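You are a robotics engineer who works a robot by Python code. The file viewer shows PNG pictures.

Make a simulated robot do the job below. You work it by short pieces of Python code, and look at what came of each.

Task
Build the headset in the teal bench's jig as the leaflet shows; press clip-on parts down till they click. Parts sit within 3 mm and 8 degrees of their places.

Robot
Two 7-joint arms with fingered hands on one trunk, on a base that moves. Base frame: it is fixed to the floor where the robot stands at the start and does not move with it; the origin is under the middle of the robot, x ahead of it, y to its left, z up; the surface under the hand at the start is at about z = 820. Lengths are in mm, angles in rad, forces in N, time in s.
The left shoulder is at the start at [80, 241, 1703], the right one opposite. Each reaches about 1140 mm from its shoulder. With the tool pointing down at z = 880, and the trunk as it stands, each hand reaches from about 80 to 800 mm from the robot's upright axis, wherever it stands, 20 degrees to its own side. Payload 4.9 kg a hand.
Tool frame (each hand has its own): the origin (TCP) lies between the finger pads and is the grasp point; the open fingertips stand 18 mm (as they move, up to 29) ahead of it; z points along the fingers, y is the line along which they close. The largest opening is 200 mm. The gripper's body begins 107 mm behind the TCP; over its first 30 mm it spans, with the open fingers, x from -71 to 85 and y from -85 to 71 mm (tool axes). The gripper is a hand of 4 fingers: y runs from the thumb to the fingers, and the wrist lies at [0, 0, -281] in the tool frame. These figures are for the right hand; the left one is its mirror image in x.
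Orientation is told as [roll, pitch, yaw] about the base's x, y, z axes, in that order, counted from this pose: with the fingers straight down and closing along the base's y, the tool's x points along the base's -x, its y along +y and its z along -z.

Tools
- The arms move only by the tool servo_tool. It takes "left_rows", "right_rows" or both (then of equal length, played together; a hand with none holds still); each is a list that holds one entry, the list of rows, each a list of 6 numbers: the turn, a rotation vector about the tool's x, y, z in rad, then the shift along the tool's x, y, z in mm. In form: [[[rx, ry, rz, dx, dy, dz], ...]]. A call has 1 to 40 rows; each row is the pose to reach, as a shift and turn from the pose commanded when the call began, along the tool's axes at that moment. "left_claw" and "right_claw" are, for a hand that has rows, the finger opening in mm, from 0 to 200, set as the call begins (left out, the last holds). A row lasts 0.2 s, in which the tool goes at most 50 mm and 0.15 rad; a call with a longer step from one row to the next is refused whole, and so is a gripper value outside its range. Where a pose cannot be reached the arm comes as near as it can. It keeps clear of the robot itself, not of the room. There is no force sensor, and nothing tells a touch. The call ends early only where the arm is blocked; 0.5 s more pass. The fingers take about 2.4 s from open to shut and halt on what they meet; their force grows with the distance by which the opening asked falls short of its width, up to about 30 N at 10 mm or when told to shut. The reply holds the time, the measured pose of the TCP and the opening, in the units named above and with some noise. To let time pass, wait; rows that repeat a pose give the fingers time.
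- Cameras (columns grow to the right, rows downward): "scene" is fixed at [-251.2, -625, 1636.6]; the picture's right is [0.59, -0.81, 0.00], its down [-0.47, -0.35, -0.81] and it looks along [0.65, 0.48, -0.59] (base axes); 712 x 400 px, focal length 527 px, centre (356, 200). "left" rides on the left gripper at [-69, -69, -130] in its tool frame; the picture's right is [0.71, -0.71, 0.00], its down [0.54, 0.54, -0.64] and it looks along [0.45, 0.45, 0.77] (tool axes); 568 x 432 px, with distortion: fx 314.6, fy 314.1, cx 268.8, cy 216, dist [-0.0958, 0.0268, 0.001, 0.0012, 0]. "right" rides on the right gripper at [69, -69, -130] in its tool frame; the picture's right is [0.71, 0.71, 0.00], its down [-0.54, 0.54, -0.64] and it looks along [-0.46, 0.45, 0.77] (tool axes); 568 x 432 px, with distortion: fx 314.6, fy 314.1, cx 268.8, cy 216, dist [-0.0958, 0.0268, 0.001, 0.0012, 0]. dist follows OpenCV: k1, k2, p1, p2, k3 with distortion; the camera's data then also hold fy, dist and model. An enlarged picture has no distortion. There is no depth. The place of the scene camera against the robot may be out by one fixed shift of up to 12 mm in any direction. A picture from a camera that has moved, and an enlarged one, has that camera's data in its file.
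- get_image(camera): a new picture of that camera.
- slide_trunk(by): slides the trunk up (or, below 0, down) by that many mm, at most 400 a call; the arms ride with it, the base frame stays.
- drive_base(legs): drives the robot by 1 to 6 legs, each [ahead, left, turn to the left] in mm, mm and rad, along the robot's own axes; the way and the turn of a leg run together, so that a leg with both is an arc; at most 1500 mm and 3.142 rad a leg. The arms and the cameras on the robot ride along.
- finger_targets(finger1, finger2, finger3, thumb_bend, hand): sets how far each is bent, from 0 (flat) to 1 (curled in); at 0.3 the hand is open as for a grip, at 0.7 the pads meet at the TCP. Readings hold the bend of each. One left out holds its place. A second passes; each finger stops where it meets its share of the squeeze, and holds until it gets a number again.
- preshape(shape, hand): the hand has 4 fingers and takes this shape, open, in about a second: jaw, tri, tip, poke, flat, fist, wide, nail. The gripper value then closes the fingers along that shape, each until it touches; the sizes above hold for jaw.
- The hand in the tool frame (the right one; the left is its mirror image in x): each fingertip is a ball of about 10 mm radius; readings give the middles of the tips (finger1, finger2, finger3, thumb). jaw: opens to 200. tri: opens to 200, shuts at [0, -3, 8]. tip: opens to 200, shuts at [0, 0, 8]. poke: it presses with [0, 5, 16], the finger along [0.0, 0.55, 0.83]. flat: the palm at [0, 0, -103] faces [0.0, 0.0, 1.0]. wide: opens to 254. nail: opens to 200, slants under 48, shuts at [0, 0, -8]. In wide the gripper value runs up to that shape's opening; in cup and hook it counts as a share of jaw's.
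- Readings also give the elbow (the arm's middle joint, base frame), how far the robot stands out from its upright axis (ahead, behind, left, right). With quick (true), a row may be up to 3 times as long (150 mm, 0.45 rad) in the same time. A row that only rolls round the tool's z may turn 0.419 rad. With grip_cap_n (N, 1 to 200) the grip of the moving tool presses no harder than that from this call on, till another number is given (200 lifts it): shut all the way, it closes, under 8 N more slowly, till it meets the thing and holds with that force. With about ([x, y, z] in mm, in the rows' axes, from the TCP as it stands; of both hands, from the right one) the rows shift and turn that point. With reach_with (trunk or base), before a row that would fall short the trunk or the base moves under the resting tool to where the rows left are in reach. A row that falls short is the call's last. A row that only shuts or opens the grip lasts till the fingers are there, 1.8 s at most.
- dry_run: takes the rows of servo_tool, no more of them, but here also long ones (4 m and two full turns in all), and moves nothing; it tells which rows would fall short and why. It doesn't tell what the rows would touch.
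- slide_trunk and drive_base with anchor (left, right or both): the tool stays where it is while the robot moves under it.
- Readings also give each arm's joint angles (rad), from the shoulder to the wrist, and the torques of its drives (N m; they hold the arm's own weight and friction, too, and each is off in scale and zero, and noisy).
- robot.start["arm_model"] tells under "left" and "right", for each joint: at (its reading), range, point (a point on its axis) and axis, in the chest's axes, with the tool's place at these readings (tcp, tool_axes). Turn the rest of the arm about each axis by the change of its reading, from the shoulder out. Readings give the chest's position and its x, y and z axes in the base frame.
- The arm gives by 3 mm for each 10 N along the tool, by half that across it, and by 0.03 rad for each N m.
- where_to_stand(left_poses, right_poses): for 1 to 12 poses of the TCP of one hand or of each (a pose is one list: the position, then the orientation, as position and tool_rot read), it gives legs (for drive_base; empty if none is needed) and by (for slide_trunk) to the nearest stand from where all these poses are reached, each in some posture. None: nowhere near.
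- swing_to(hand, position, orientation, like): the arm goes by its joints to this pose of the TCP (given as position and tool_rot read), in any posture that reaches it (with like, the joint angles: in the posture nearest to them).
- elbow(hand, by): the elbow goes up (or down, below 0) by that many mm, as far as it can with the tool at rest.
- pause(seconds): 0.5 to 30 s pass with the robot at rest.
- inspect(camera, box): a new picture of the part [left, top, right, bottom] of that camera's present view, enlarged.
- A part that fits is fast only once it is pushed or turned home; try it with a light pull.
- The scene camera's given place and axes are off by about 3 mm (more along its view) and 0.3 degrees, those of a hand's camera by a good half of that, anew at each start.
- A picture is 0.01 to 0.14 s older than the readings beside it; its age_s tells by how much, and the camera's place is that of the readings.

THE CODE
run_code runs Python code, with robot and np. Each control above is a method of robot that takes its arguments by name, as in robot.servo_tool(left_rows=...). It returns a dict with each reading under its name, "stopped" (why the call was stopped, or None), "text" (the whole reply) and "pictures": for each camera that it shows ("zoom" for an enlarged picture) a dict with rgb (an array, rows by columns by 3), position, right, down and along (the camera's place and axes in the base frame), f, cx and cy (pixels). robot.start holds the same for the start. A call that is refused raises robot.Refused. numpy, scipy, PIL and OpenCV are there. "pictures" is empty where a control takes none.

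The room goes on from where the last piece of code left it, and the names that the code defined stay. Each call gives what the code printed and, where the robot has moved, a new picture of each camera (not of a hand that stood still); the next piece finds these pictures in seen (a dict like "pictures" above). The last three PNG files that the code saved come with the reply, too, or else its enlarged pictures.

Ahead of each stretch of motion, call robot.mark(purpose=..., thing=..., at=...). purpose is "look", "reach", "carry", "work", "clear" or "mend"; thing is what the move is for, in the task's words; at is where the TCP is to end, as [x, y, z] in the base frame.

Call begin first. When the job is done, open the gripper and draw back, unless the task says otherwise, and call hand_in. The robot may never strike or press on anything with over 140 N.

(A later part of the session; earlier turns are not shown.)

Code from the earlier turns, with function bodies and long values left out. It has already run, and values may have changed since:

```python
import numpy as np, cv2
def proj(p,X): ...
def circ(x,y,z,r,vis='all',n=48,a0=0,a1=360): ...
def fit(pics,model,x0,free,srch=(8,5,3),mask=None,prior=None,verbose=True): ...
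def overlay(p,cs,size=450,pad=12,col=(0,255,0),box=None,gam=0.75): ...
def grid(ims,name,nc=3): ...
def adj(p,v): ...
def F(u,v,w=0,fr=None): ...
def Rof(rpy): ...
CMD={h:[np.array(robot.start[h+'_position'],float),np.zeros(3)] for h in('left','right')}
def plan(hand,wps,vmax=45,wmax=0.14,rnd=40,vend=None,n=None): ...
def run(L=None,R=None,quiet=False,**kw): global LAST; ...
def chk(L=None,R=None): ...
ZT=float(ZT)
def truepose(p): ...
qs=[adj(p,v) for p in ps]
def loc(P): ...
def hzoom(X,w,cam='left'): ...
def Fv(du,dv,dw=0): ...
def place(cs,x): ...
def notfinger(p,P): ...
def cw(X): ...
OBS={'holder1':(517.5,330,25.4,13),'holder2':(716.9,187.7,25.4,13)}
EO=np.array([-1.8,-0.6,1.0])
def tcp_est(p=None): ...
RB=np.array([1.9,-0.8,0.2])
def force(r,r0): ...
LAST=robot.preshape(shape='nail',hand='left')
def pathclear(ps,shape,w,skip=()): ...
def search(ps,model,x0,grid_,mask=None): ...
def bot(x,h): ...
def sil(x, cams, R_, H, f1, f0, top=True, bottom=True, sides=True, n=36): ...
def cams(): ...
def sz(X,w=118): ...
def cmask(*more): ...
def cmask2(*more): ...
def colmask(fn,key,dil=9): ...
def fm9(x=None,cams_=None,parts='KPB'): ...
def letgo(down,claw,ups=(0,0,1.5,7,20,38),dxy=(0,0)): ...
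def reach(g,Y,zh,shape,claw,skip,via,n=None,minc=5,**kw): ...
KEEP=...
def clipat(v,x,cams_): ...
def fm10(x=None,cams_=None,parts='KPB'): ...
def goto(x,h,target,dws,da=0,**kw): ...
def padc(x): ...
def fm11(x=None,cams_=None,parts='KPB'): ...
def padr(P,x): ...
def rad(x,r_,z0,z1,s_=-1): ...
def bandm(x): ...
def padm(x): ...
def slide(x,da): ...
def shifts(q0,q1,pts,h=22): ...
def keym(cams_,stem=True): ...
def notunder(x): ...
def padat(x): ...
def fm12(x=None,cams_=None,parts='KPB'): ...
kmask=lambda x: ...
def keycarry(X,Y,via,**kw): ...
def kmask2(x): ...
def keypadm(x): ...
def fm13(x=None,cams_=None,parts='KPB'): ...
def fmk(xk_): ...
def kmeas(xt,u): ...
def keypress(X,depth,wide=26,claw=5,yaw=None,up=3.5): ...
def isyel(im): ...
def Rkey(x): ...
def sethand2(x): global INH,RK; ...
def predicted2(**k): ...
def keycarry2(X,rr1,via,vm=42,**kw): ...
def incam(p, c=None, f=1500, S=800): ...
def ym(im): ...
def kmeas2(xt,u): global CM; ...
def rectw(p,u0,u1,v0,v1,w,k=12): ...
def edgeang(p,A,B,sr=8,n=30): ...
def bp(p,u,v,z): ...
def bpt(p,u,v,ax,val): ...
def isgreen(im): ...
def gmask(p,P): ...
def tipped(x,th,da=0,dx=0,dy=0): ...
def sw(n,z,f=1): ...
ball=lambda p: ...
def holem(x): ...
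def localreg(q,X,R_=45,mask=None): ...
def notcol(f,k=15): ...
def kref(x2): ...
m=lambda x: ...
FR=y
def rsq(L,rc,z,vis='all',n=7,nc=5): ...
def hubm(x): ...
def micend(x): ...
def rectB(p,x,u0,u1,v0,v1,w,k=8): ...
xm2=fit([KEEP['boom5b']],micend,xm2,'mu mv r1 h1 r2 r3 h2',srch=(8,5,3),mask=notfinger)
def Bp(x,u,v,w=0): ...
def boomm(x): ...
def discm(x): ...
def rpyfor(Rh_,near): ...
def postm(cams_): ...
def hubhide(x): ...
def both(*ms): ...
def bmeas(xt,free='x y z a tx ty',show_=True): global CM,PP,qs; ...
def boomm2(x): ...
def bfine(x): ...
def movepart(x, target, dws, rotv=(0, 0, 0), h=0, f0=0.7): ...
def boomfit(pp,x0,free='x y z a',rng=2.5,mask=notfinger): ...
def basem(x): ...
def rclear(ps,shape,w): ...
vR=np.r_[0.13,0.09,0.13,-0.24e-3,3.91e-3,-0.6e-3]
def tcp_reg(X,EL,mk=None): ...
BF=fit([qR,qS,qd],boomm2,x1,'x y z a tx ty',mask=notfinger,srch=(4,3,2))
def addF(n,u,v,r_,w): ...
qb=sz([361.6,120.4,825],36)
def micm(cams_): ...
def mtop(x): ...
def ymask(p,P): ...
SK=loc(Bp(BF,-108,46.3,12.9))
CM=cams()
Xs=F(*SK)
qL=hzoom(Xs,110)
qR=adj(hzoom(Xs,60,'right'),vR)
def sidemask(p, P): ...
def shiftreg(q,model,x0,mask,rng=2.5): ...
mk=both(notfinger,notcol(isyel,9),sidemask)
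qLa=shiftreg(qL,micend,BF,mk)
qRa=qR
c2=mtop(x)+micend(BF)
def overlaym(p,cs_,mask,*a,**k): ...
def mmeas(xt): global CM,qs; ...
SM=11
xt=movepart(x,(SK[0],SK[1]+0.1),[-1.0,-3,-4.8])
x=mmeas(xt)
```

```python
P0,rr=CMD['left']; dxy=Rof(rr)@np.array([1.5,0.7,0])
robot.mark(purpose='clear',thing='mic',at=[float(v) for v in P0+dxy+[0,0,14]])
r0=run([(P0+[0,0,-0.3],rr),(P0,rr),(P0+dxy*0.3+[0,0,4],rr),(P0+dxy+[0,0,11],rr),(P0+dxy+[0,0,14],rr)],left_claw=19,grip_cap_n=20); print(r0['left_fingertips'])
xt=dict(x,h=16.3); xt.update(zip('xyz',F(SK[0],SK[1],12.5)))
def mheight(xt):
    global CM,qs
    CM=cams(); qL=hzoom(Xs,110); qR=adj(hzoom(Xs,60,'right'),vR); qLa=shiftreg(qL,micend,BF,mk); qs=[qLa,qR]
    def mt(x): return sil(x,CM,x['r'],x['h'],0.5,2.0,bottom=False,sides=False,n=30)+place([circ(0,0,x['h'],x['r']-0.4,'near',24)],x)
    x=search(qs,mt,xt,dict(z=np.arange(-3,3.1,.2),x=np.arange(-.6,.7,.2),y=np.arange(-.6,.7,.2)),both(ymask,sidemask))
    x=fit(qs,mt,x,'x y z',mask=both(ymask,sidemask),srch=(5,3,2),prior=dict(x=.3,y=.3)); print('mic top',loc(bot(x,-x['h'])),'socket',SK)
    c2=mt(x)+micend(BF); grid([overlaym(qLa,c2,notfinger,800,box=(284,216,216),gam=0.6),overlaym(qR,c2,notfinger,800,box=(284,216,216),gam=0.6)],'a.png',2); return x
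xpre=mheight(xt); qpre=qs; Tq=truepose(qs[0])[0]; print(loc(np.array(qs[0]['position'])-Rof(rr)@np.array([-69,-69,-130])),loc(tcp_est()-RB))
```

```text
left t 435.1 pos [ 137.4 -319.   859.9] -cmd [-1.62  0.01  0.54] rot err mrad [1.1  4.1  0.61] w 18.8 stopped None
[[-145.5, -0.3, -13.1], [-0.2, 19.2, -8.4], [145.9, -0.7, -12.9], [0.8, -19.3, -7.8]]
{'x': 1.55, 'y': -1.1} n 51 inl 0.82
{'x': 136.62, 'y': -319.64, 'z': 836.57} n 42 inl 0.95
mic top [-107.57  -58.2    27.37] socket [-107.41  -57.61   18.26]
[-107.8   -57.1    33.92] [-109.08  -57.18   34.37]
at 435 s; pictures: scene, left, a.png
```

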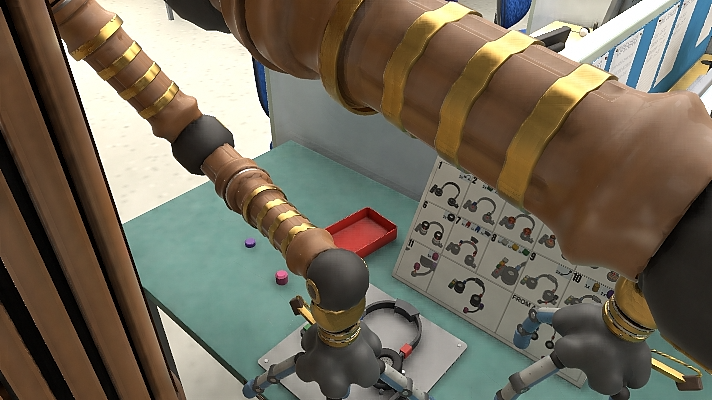

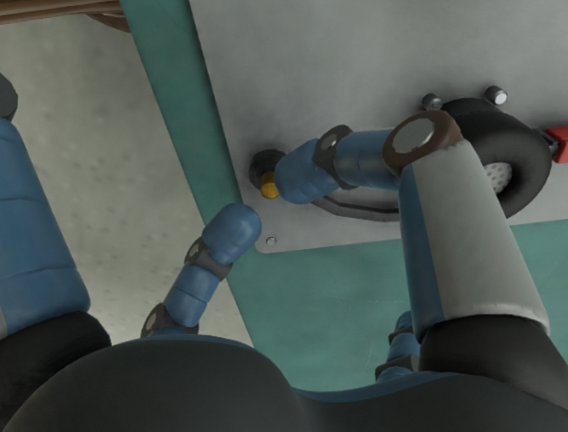

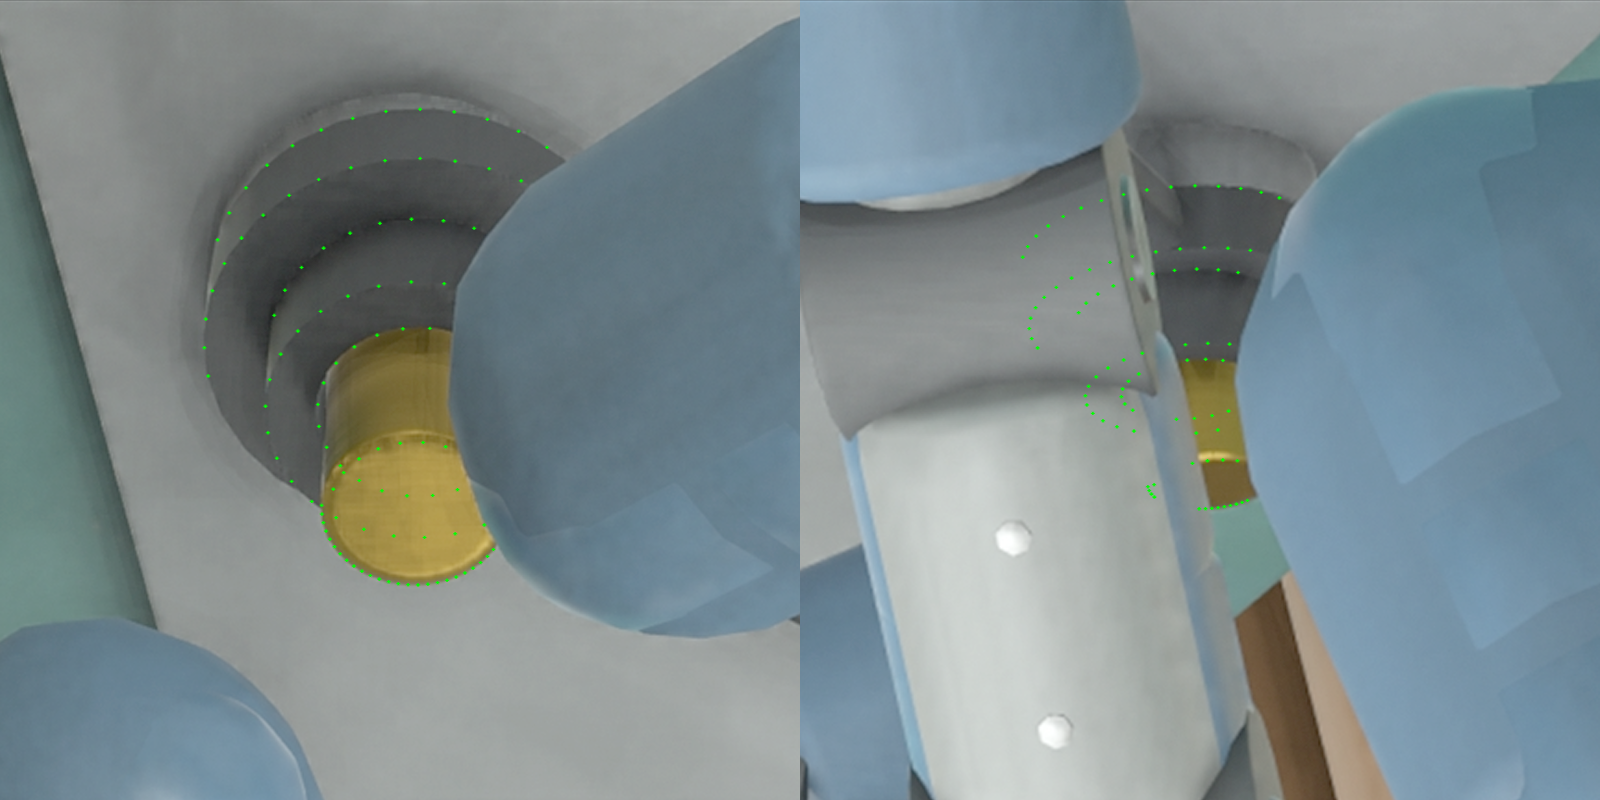

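```python
def floorm(x): return place([circ(x['mu'],x['mv'],x['hf'],x['r3'],'far2',60)],x)
ims=[]
for hf in(4.5,5.9): ims.append(overlay(KEEP['boom5b'],floorm(dict(xm2,hf=hf)),700,box=(*proj(KEEP['boom5b'],Bp(dict(xm2,tx=0,ty=0),xm2['mu'],xm2['mv'],12)),90),gam=0.45))
grid(ims,'a.png',2)
print(fit([KEEP['boom5b']],floorm,dict(xm2,hf=5.5),'hf',srch=(10,6,4))['hf'])
```

```text
{'hf': 5.96} n 20 inl 1.00
5.95877271928388
at 435 s; pictures: a.png
```

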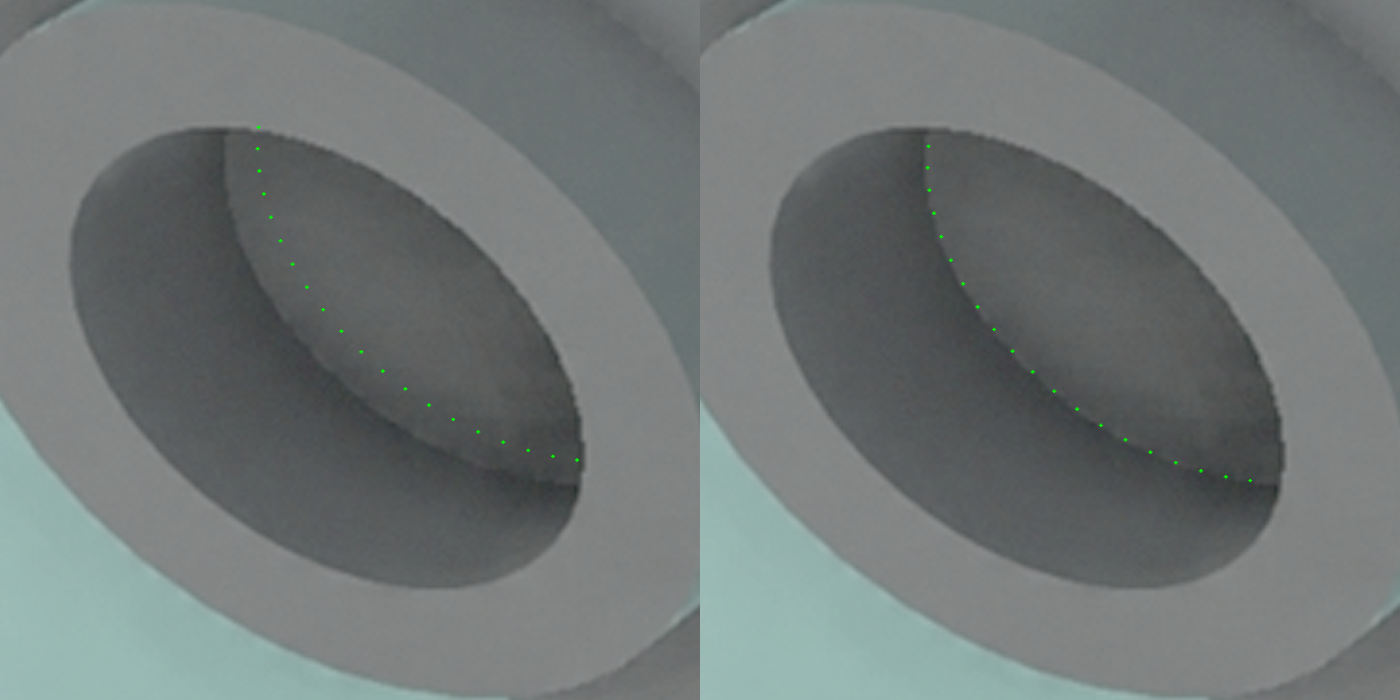

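```python
robot.mark(purpose='work',thing='mic',at=[float(v) for v in cw(F(SK[0],SK[1],28))])
P0,rr=CMD['left']; PC=P0+Fv(0.4,-0.7,0)
r=run([(PC,rr)]+[(PC+[0,0,-d_],rr) for d_ in(1.5,4,7,9.5,11.5)],left_claw=0,grip_cap_n=10); print(r['left_fingertips'],force(r,r0),loc(np.array(r['left_position'])-RB))
```

```text
left t 437.4 pos [ 138.3 -320.2  853.3] -cmd [-1.05 -0.45  5.44] rot err mrad [-1.14  3.96  0.61] w 0.0 stopped None
[[-117.8, -0.2, 4.5], [-0.8, 6.4, -8.9], [116.0, 0.3, 5.6], [-0.4, -7.1, -9.4]] [-0.28  0.42  8.  ] [-107.81  -57.99   27.6 ]
at 437 s; pictures: scene, left
```

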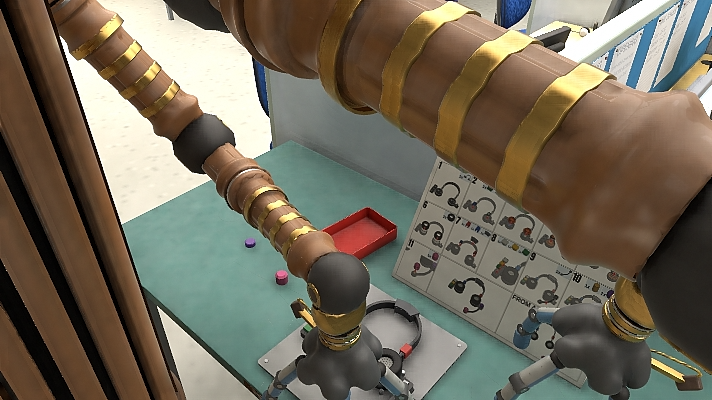

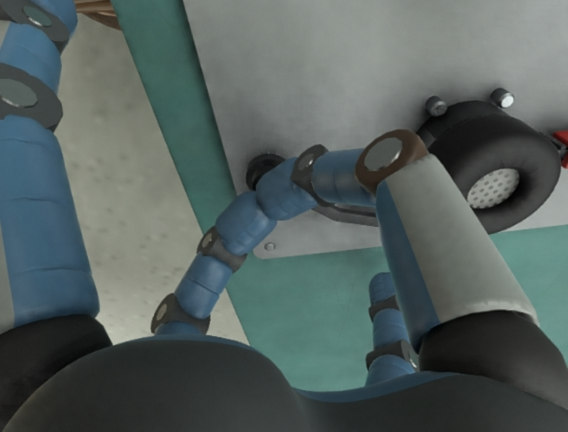

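```python
P0,rr=CMD['left']; r=run([(P0+[0,0,-2.5],rr)],quiet=True); print(force(r,r0))
P0,rr=CMD['left']
robot.mark(purpose='clear',thing='mic',at=[float(v) for v in P0+[0,0,32]])
r=run([(P0+[0,0,d_],rr) for d_ in(6,17,32)],quiet=True)
def capm(cams_): return lambda x: place([circ(0,0,x['h'],x['rt'],'all',36),circ(0,0,x['h']-x['c'],x['r'],'nearw',48),circ(0,0,0,x['r'],'near',48)],x)
CP=dict(x=361.6,y=120.4,z=ZT,r=12.,h=11.,c=1.5,rt=10.5,tx=0.,ty=0.,a=0.)
CP=search([qb],capm(0),CP,dict(x=np.arange(-2,2.1,.3),y=np.arange(-2,2.1,.3)),None); CP=fit([qb],capm(0),CP,'x y r h c rt',srch=(8,5,3))
Yc=FR['a']+np.radians(-270+15)
robot.mark(purpose='reach',thing='cap',at=[CP['x'],CP['y'],824.])
P0,rr=CMD['left']; OBS['socket']=(*OBS['socket'][:3],34)
r=reach(CP,Yc,846,'nail',38,('cap',),[(np.array([P0[0]+8,P0[1]+15,912.]),rr),(np.array([290,-30,905.]),np.array([0,0,Yc]))],left_claw=38,grip_cap_n=20)
CM=cams(); X=bot(CP,-6); q=hzoom(X,130)
xl=search([q],capm(0),CP,dict(x=np.arange(-3,3.1,.3),y=np.arange(-3,3.1,.3)),notfinger); xl=fit([q],capm(0),xl,'x y',mask=notfinger,srch=(6,4,3)); print(truepose(q)[0],tcp_est())
qR=adj(hzoom(Xs,60,'right'),vR)
def mt(x): return sil(x,CM,x['r'],x['h'],0.5,2.0,bottom=False,sides=False,n=30)+place([circ(0,0,x['h'],x['r']-0.4,'near',24)],x)
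x1=search([qR],mt,xpre,dict(z=np.arange(-2.5,1,.1)),ymask); x1=fit([qR],mt,x1,'z',mask=ymask,srch=(4,3,2)); print('mic top now',loc(bot(x1,-x1['h'])))
grid([overlay(qb,capm(0)(CP),600,gam=0.7),overlay(q,capm(0)(xl),600,box=(284,216,216),gam=0.7),overlay(qR,mt(xpre)+micend(BF),600,box=(284,216,216),gam=0.7)],'a.png',3)
```

```text
[ 0.48  2.99 13.39]
{'x': 360.96, 'y': 120.07, 'r': 11.93, 'h': 10.96, 'c': 1.51, 'rt': 10.44} n 86 inl 0.95
15 rows (22.0, 'stackL') every row is in reach
left t 442.7 pos [364.2 120.1 845.5] -cmd [-0.06 -0.57  0.5 ] rot err mrad [1.19 5.25 3.4 ] w 37.2 stopped None
[[-145.7, -0.4, -12.9], [0.3, 29.3, -8.4], [144.7, -0.2, -12.2], [-0.6, -28.8, -8.8]]
{'x': 362.78, 'y': 122.59} n 11 inl 0.73
[362.97 119.23 845.75] [363.09 120.25 845.8 ]
{'z': 836.59} n 29 inl 0.93
mic top now [-107.57  -58.2    27.39]
at 443 s; pictures: scene, left, a.png
```

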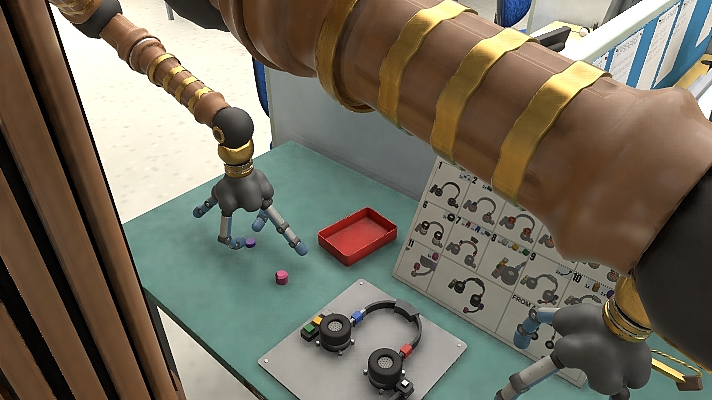

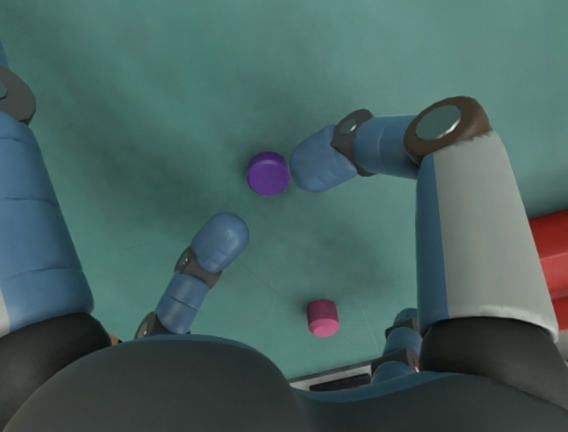

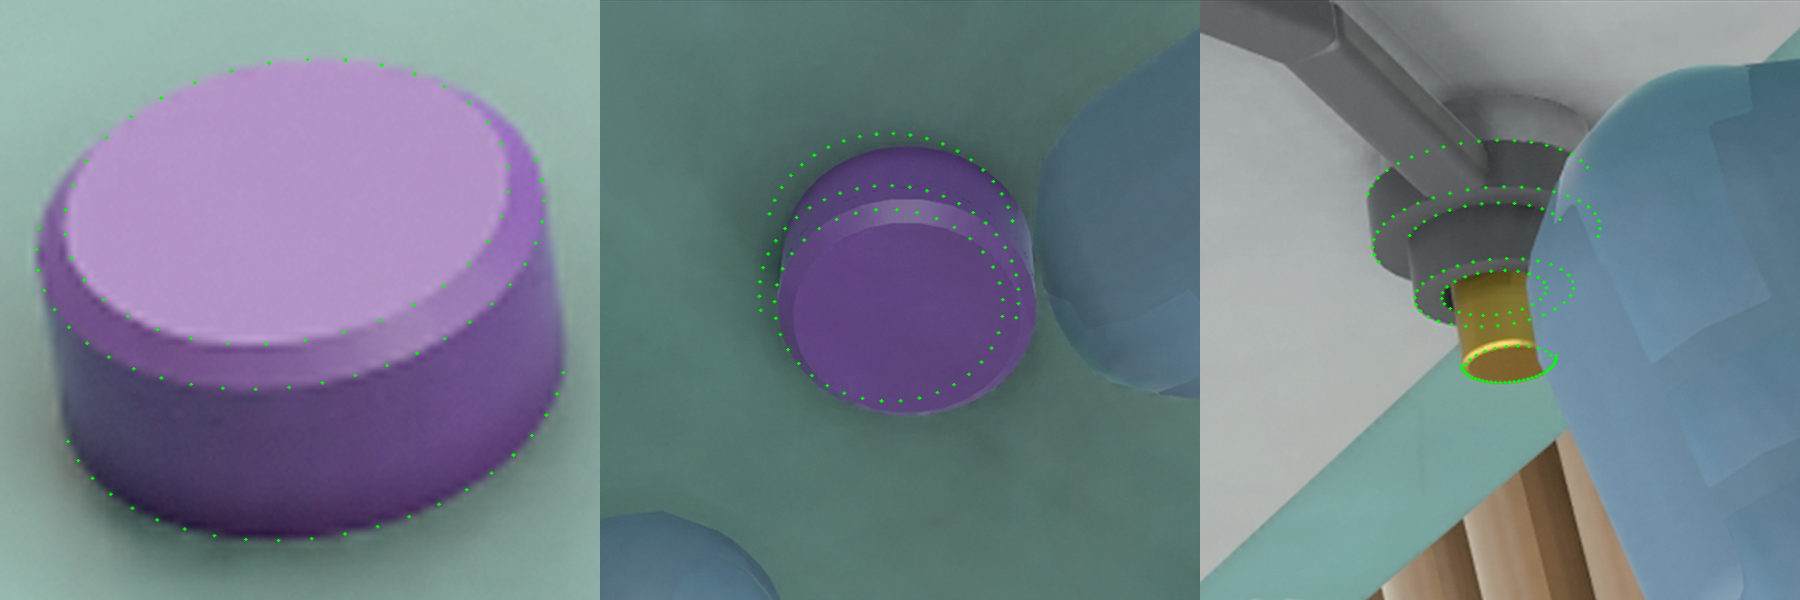

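```python
def nf2(p,P):
    if '_f2' not in p:
        im=p['rgb'].astype(int); m=((im[...,2]-im[...,0]>14)&(im[...,2]>im[...,1]+3)&(im[...,1]>im[...,0]+3)).astype(np.uint8); m=cv2.morphologyEx(m,cv2.MORPH_OPEN,np.ones((5,5),np.uint8)); p['_f2']=cv2.dilate(m,np.ones((7,7),np.uint8))
    uv=proj(p,P).astype(int); H,W=p['_f2'].shape
    return p['_f2'][np.clip(uv[:,1],0,H-1),np.clip(uv[:,0],0,W-1)]==0
def capfit(q,x0,free='x y',rng=3):
    x=search(q,capm(0),x0,{k:np.arange(-rng,rng+.01,rng/8) for k in 'xyz' if k in free.split()},nf2); return fit(q,capm(0),x,free,mask=nf2,srch=(6,4,3))
xl=capfit([q],CP)
P0,rr=CMD['left']; r0=LAST; Tq=truepose(q)[0]; Pd=P0+np.array([xl['x'],xl['y'],ZT+4.6])-Tq-Rof(rr)@np.array([-1.8,0.2,0]); print(Pd-P0)
r=run([(P0+(Pd-P0)*[fx,fx,f],rr) for fx,f in((0.7,0.18),(1,0.5),(1,0.8),(1,0.95),(1,1))]); print(r['left_fingertips'],force(r,r0))
CM=cams(); q=hzoom(X,130); Tq=truepose(q)[0]
xl=capfit([q],xl); print('in tool',Rof(rr).T@(bot(xl,0)-Tq),Tq)
grid([overlay(q,capm(0)(xl),600,box=(284,216,216),gam=0.7)],'a.png',1)
```

```text
{'x': 363.33, 'y': 120.55} n 81 inl 0.95
[  0.83  -0.43 -21.89]
left t 444.1 pos [363.9 120.  823.4] -cmd [-1.19 -0.24  0.29] rot err mrad [1.5  3.28 3.4 ] w 37.2 stopped None
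[[-145.7, -0.4, -12.9], [0.3, 29.3, -8.4], [144.7, -0.2, -12.2], [-0.6, -28.8, -8.8]] [-0.02 -0.02  0.44]
{'x': 363.5, 'y': 120.82} n 83 inl 0.93
in tool [-2.02 -0.32  4.4 ] [363.5  118.78 823.67]
at 444 s; pictures: scene, left, a.png
```

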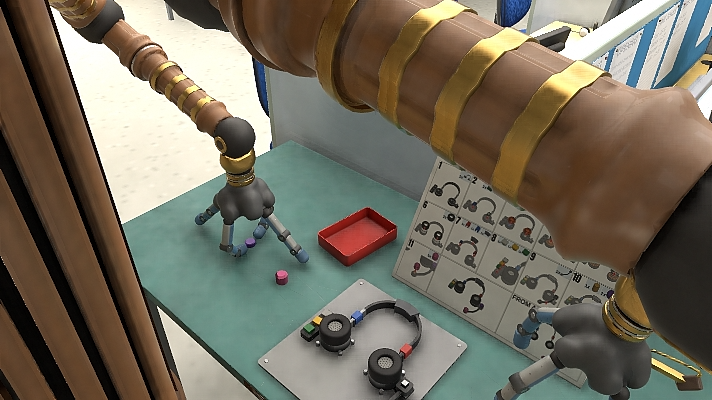

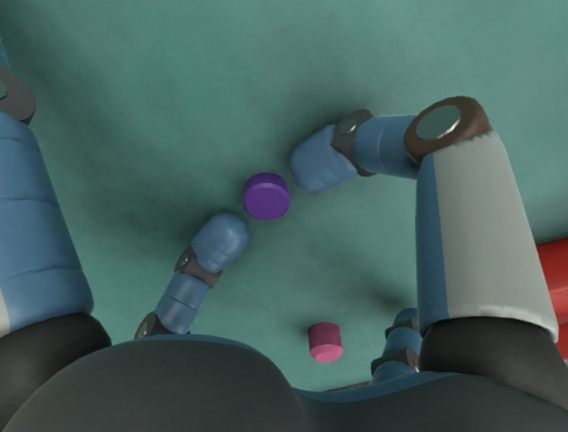

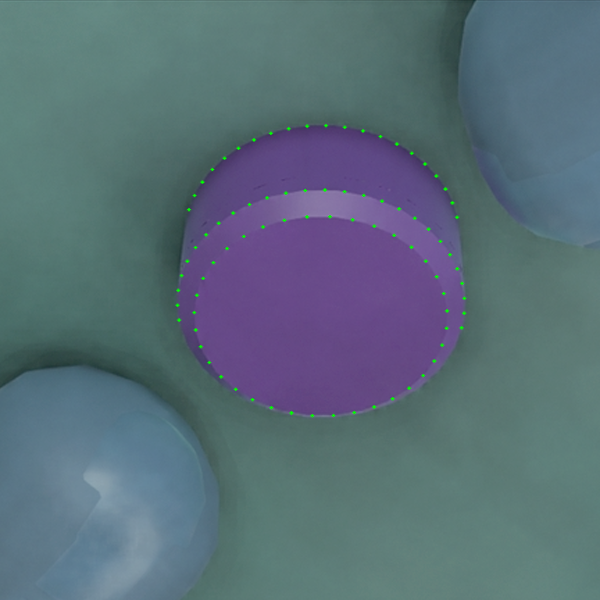

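```python
P0,rr=CMD['left']
r=run([(P0,rr)],left_claw=0,grip_cap_n=4); print(r['left_fingertips'],r['left_bend'])
CM=cams(); q=hzoom(X,130); Tq=truepose(q)[0]; qS=sz(X,40)
xl=capfit([q],xl); print('in tool',Rof(rr).T@(bot(xl,0)-Tq),Tq)
xs_=capfit([qS],CP,'z',1.5)
grid([overlay(q,capm(0)(xl),600,box=(284,216,216),gam=0.7),overlay(qS,capm(0)(xs_),600,box=(356,200,200),gam=0.7)],'a.png',2)
```

```text
left t 445.6 pos [363.9 120.1 823.8] -cmd [-1.19 -0.14  0.69] rot err mrad [3.48 3.59 3.4 ] w 19.6 stopped None
[[-134.8, 0.6, -5.1], [0.1, 20.3, -7.8], [136.2, -0.4, -4.6], [-0.4, -18.9, -7.9]] [0.12, 0.72, 0.12, 0.61]
{'x': 363.33, 'y': 120.69} n 54 inl 0.72
in tool [-1.86 -0.11  4.61] [363.51 118.84 823.87]
{'z': 820.01} n 44 inl 0.82
at 446 s; pictures: scene, left, a.png
```

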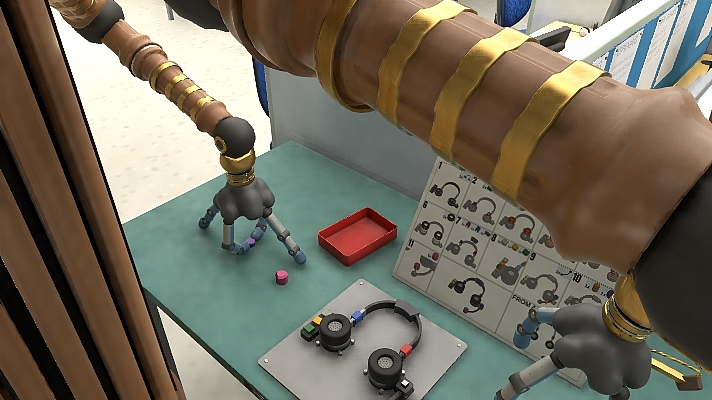

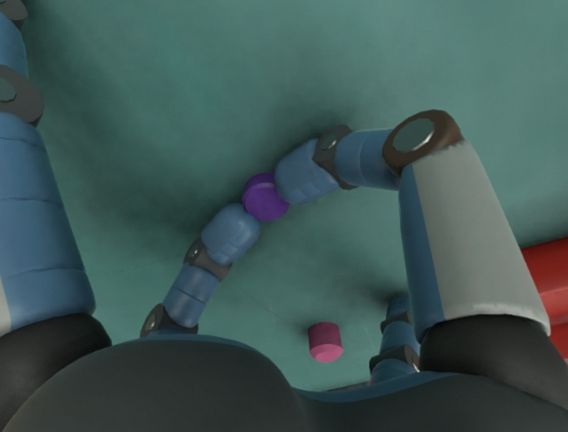

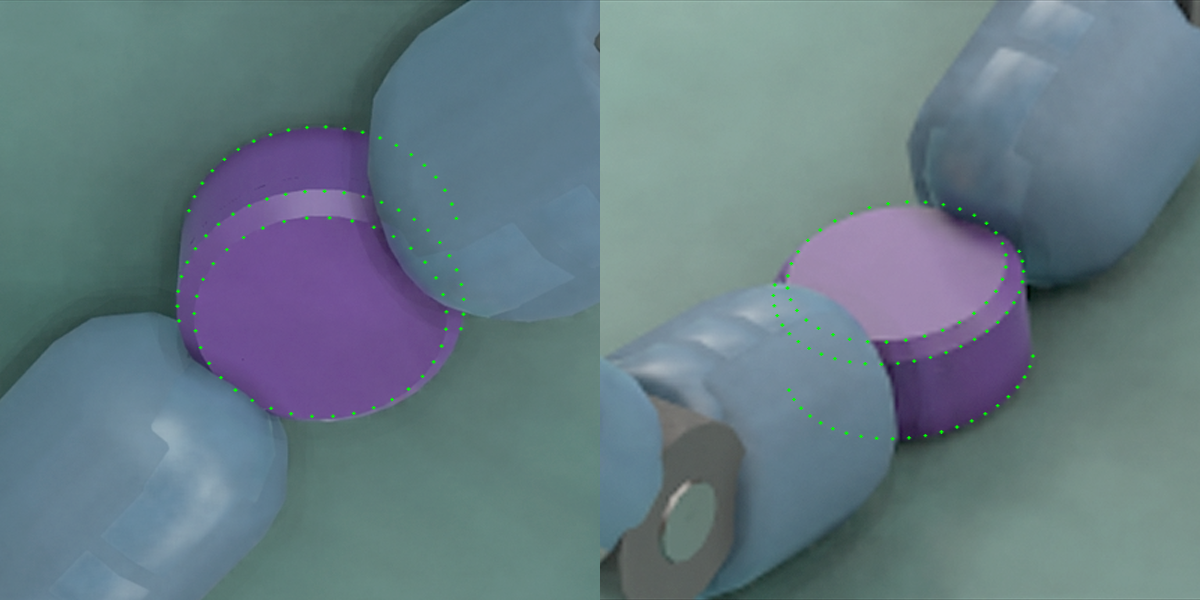

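```python
INH=np.array([-1.6,0.1,4.2]); RK=Rof(rr).T@np.eye(3); OBS.pop('cap',None)
rr1=rr.copy(); Xt=F(0,-104.6,28.5); P=cw(Xt)-Rof(rr1)@INH; P0,rr=CMD['left']
ps=[(P0+[0,0,3],rr),(P0+[0,0,11],rr)]; sv=CMD['left']; CMD['left']=list(ps[-1])
ps+=plan('left',[(np.array([P0[0]-15,P0[1]-25,900.]),rr),(np.array([P[0]+4,P[1]+60,903.]),rr1),(P+Fv(-1,-4,45),rr1),(P+Fv(-0.5,-4,15),rr1)],vmax=42,rnd=40)+[(P+Fv(0,-2,6),rr1),(P+Fv(0,-0.5,1.6),rr1),(P,rr1)]; CMD['left']=sv
cl=pathclear(ps,'nail',20,('post',)); c=chk(ps); print(len(ps),cl,c[:22],rclear(ps[-7:],'nail',20))
for P_,r_ in ps[-8:]: print(np.round(loc(P_+EO-RB+Rof(r_)@INH),1),end=' ')
```

```text
21 [(42.0, 'foam'), (42.0, 'foam'), (39.0, 'foam'), (42.0, 'foam'), (55.0, 'foam'), (63.0, 'foam'), (55.0, 'foam'), (48.0, 'keys24'), (33.0, 'stackL'), (35.0, 'stackL'), (30.0, 'stackL'), (22.0, 'stackR'), (26.0, 'stackR'), (23.0, 'stackL'), (18.0, 'stackL'), (22.0, 'stackL'), (17.0, 'stackL'), (11.0, 'stackL'), (4.0, 'stackL'), (2.0, 'stackL'), (1.0, 'stackL')] every row is in reach
 [64, 39, 37, 45, 53, 57, 59]
[  1.8 -15.6  73.9] [ -1.5 -56.7  73.9] [ -1.3 -93.6  72.1] [  -0.7 -108.6   55.9] [  -0.5 -108.6   43.5] [  -0.  -106.6   34.5] [   0.  -105.1   30.1] [   0.  -104.6   28.5]
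at 446 s; pictures: scene
```

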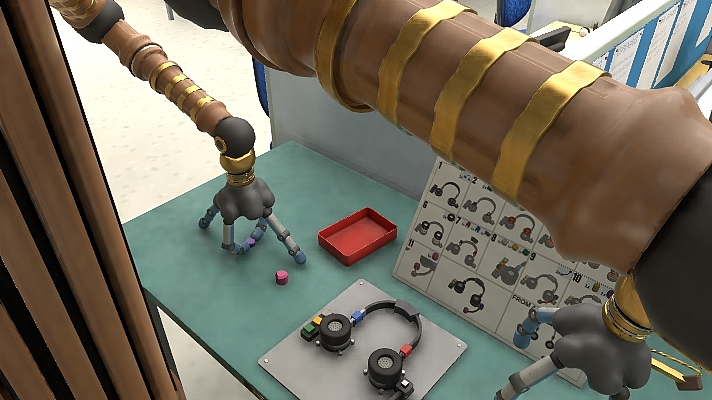

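```python
robot.mark(purpose='carry',thing='cap',at=[float(v) for v in P])
r0=run(ps); print(r0['left_fingertips'])
xt=predicted2(**{k:CP[k] for k in('r','h','c','rt')}); CM=cams(); Xs=F(0,-104,26)
qL=hzoom(Xs,130); qR=adj(hzoom(Xs,70,'right'),vR); qS=sz(Xs,70); c2=capm(0)(xt)+hubm(BF)+fm13()
grid([overlay(qL,c2,640,box=(284,216,216),gam=0.6),overlay(qR,c2,640,box=(284,216,216),gam=0.6),overlay(qS,c2,640,box=(*proj(qS,Xs),190),gam=0.6)],'a.png',3)
```

```text
left t 450.4 pos [ 241.  -378.3  858.4] -cmd [-1.72  0.62  1.  ] rot err mrad [3.48 3.59 3.4 ] w 18.3 stopped None
[[-125.7, -0.1, 0.3], [-0.9, 19.9, -6.7], [126.1, 0.4, 1.1], [0.4, -18.9, -7.9]]
at 450 s; pictures: scene, left, a.png
```

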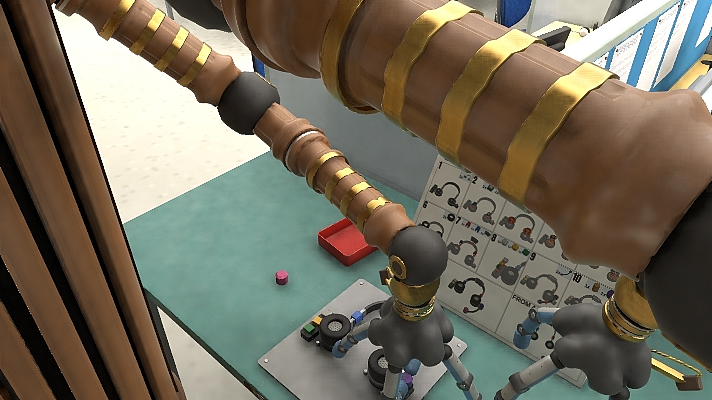

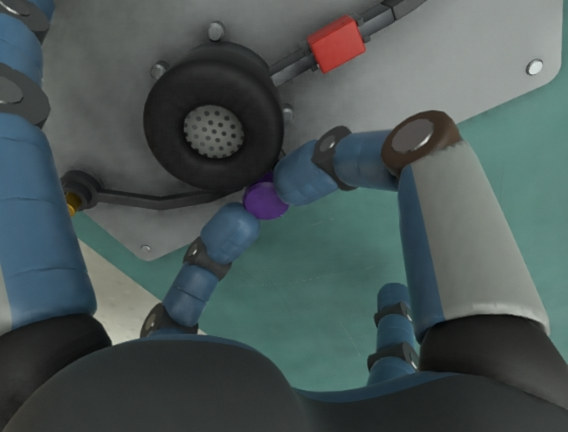

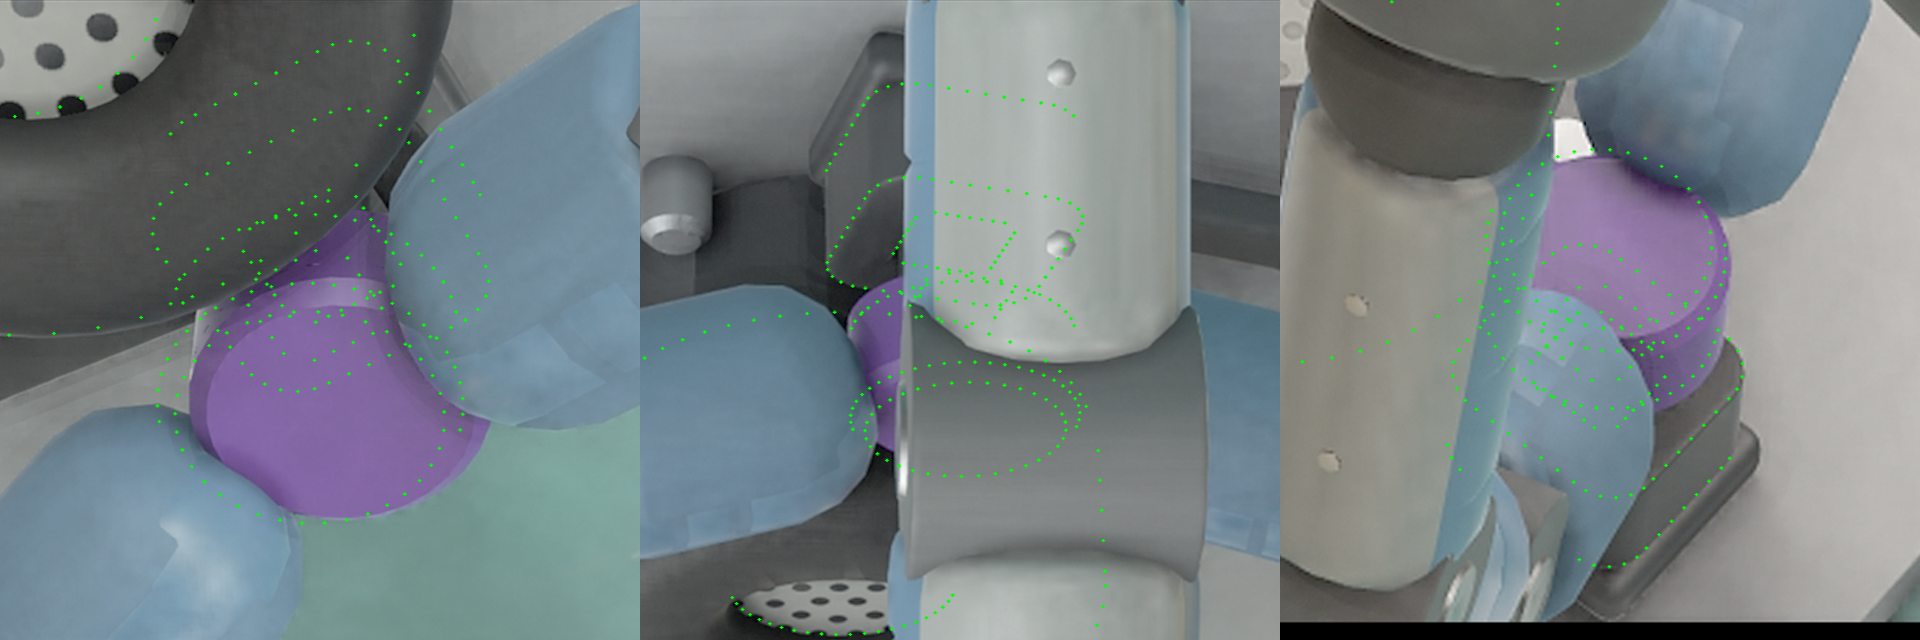

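```python
def ispurple(im):
    im=im.astype(float); return (im[...,0]>im[...,1]*1.12+3)&(im[...,2]>im[...,1]*1.25+5)
def pmask(p,P):
    if '_pm' not in p: p['_pm']=cv2.dilate(ispurple(p['rgb']).astype(np.uint8),np.ones((7,7),np.uint8))
    uv=proj(p,P).astype(int); H,W=p['_pm'].shape
    return (p['_pm'][np.clip(uv[:,1],0,H-1),np.clip(uv[:,0],0,W-1)]>0)&nf2(p,P)
def cmeas(xt,tilt=10):
    global qs,CM
    CM=cams(); Tr,_,vL=tcp_reg(F(0,-95,30),[F(-15,-40,20),F(20,-45,20),F(60,-60,20)],both(cmask2(),notcol(ispurple,9)))
    qL=adj(hzoom(Xs,130),vL); qR=adj(hzoom(Xs,70,'right'),vR); qS=sz(Xs,70); qs=[qL,qS,qR]
    def cen(x): # pose about the cap's middle
        y=dict(x); y.update(zip('xyz',bot(x,5.5))); return capm(0)(y)
    x=dict(xt); x.update(zip('xyz',bot(xt,-5.5))); pm=both(pmask,sidemask)
    for it,(rg_,tl) in enumerate(((2.5,tilt),(1.2,tilt/2))):
        x=search(qs,cen,x,{k:np.arange(-rg_,rg_+.01,rg_/5) for k in 'xyz'},pm)
        x=search(qs,cen,x,{k:np.radians(np.arange(-tl,tl+.01,1.)) for k in('tx','ty')},pm)
    x=fit(qs,cen,x,'x y z tx ty',mask=pm,srch=(6,4,3,2)); x.update(zip('xyz',bot(x,5.5)))
    print('cap bottom',loc(bot(x,0)),'top',loc(bot(x,-11)),'tcp',loc(Tr))
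    c2=capm(0)(x)+fm13(); grid([overlaym(qL,c2,nf2,640,box=(284,216,216),gam=0.6),overlaym(qR,c2,nf2,640,box=(284,216,216),gam=0.6),overlaym(qS,c2,nf2,640,box=(*proj(qS,Xs),150),gam=0.6)],'a.png',3)
    return x
xc=cmeas(xt)
```

```text
reg [-4.45 -0.13  0.86] [  7.64 -19.64  -0.37] 199
{'x': 238.78, 'y': -376.93, 'z': 857.99, 'tx': np.float64(0.41), 'ty': np.float64(-0.53)} n 82 inl 0.83
cap bottom [   0.13 -104.32   26.99] top [   0.03 -104.41   37.99] tcp [   0.43 -106.38   31.96]
at 450 s; pictures: a.png
```

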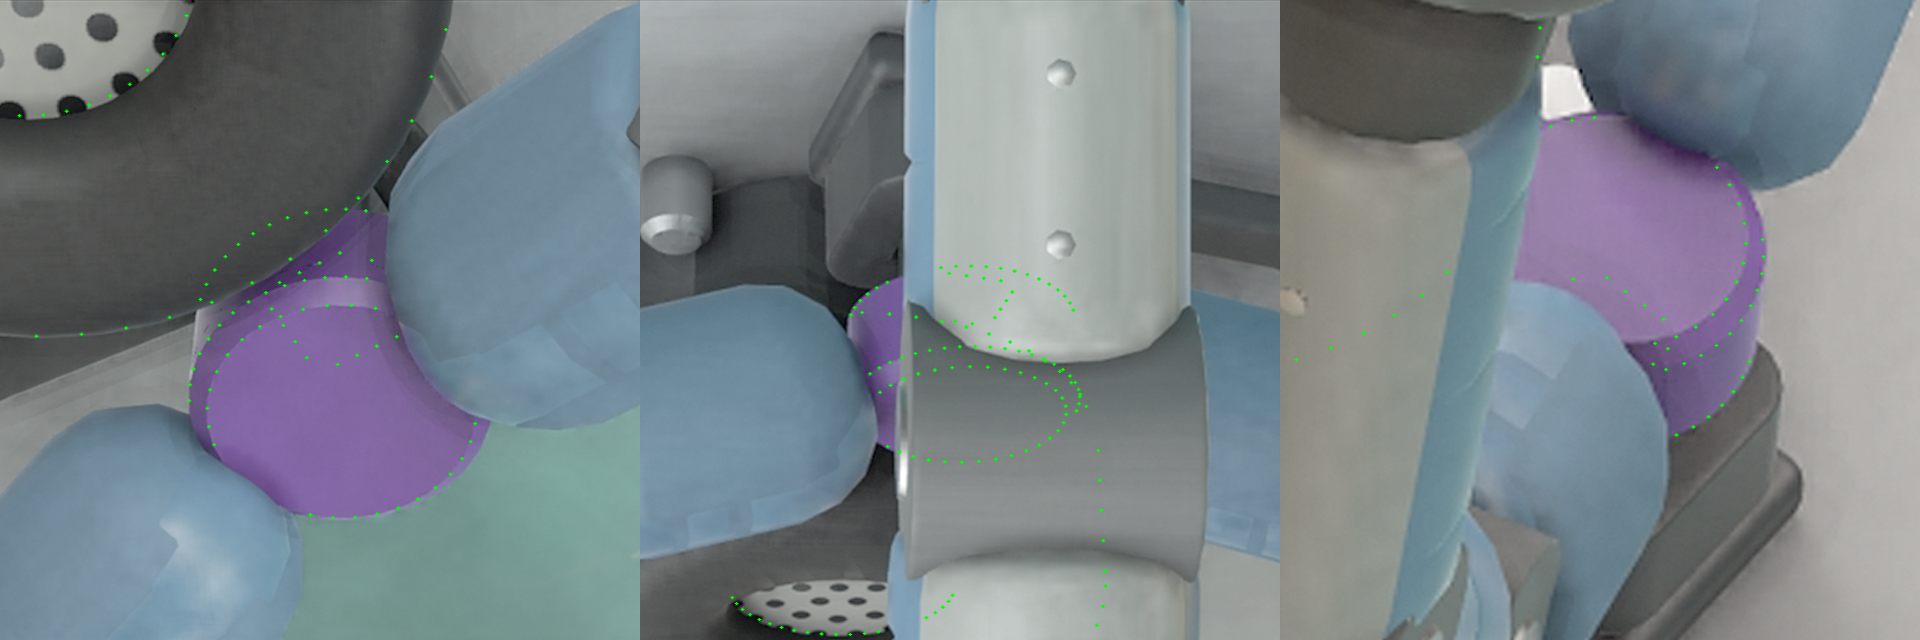

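```python
xt=movepart(xc,(0.1,-103.95),[-1.2,-3.2,-5.2,-6.8])
xc=cmeas(xt,6)
```

```text
shift [-0.03  0.37]
left t 451.5 pos [ 241.3 -380.3  852.2] -cmd [-1.43 -1.75  1.6 ] rot err mrad [3.48 3.59 3.4 ] w 18.3 stopped None
[[-125.7, -0.1, 0.3], [-0.9, 19.9, -6.7], [126.1, 0.4, 1.1], [0.4, -18.9, -7.9]] force [-0.04  0.22  0.04]
reg [-3.8   0.51  0.43] [  5.72 -20.31   0.33] 186
{'x': 239.55, 'y': -376.85, 'z': 851.3, 'tx': np.float64(-0.33), 'ty': np.float64(0.0)} n 71 inl 0.86
cap bottom [   0.85 -104.24   20.3 ] top [   0.84 -104.18   31.3 ] tcp [   1.27 -106.04   25.24]
at 452 s; pictures: scene, left, a.png
```

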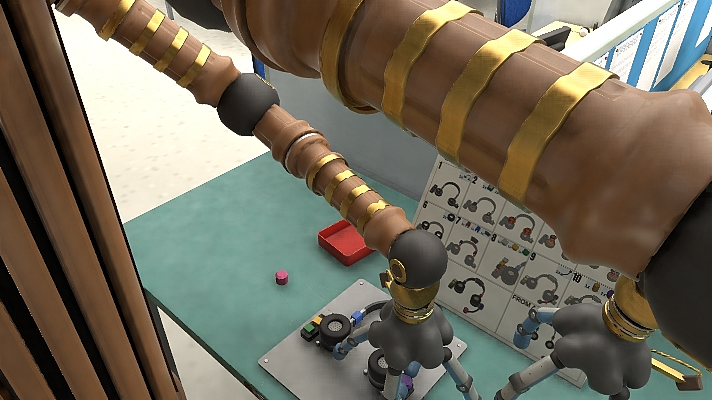

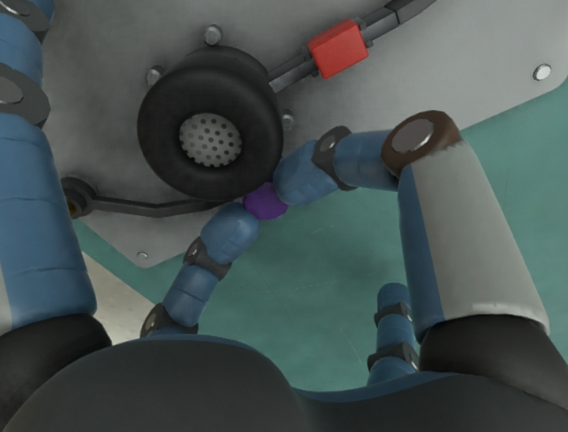

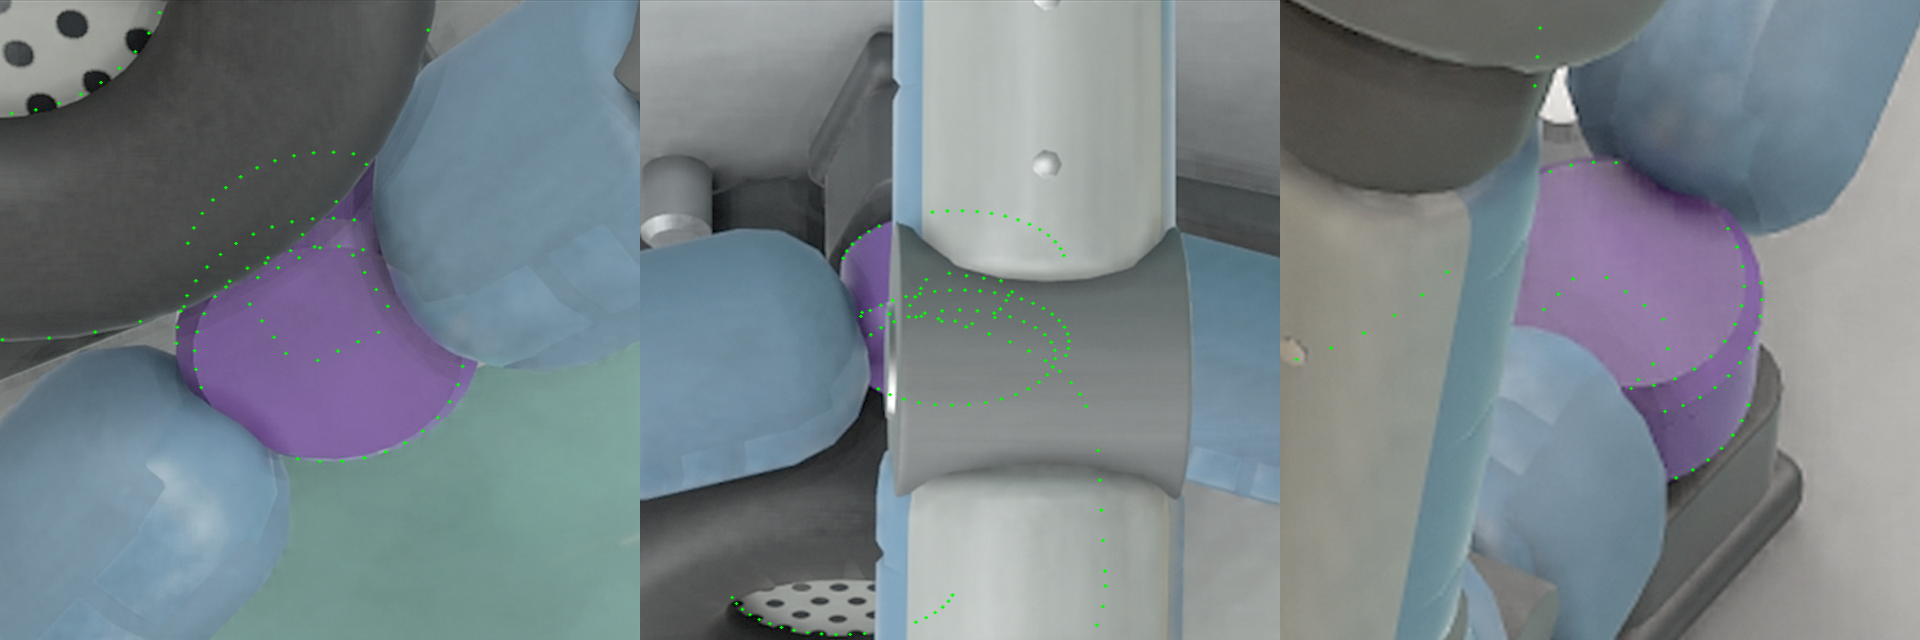

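```python
robot.mark(purpose='work',thing='cap',at=[float(v) for v in cw(F(0,-106,21))])
P0,rr=CMD['left']; PC=P0+Fv(-0.7,0.25,0)
r=run([(PC+[0,0,-d_],rr) for d_ in(0.7,1.6,3,5,7.5,9.5)],left_claw=0,grip_cap_n=8); print(r['left_fingertips'],force(r,r0))
xt=dict(xc); xt.update(zip('xyz',F(0.2,-104,17.3))); xc=cmeas(xt,6)
```

```text
left t 452.9 pos [ 242.8 -379.6  849.2] -cmd [ 0.73 -1.38  8.1 ] rot err mrad [-1.3   1.82  5.39] w 20.3 stopped None
[[-114.2, 0.1, 6.6], [-1.3, 19.6, -8.4], [116.3, 0.4, 5.8], [-0.9, -16.6, -10.3]] [ 1.06  2.04 10.1 ]
reg [0.68 1.17 1.21] [-1.4   9.9  -2.86] 185
{'x': 238.81, 'y': -376.83, 'z': 848.23, 'tx': np.float64(-0.32), 'ty': np.float64(0.67)} n 53 inl 0.89
cap bottom [   0.05 -104.3    17.23] top [   0.17 -104.23   28.23] tcp [   1.8  -106.01   22.26]
at 453 s; pictures: scene, left, a.png
```

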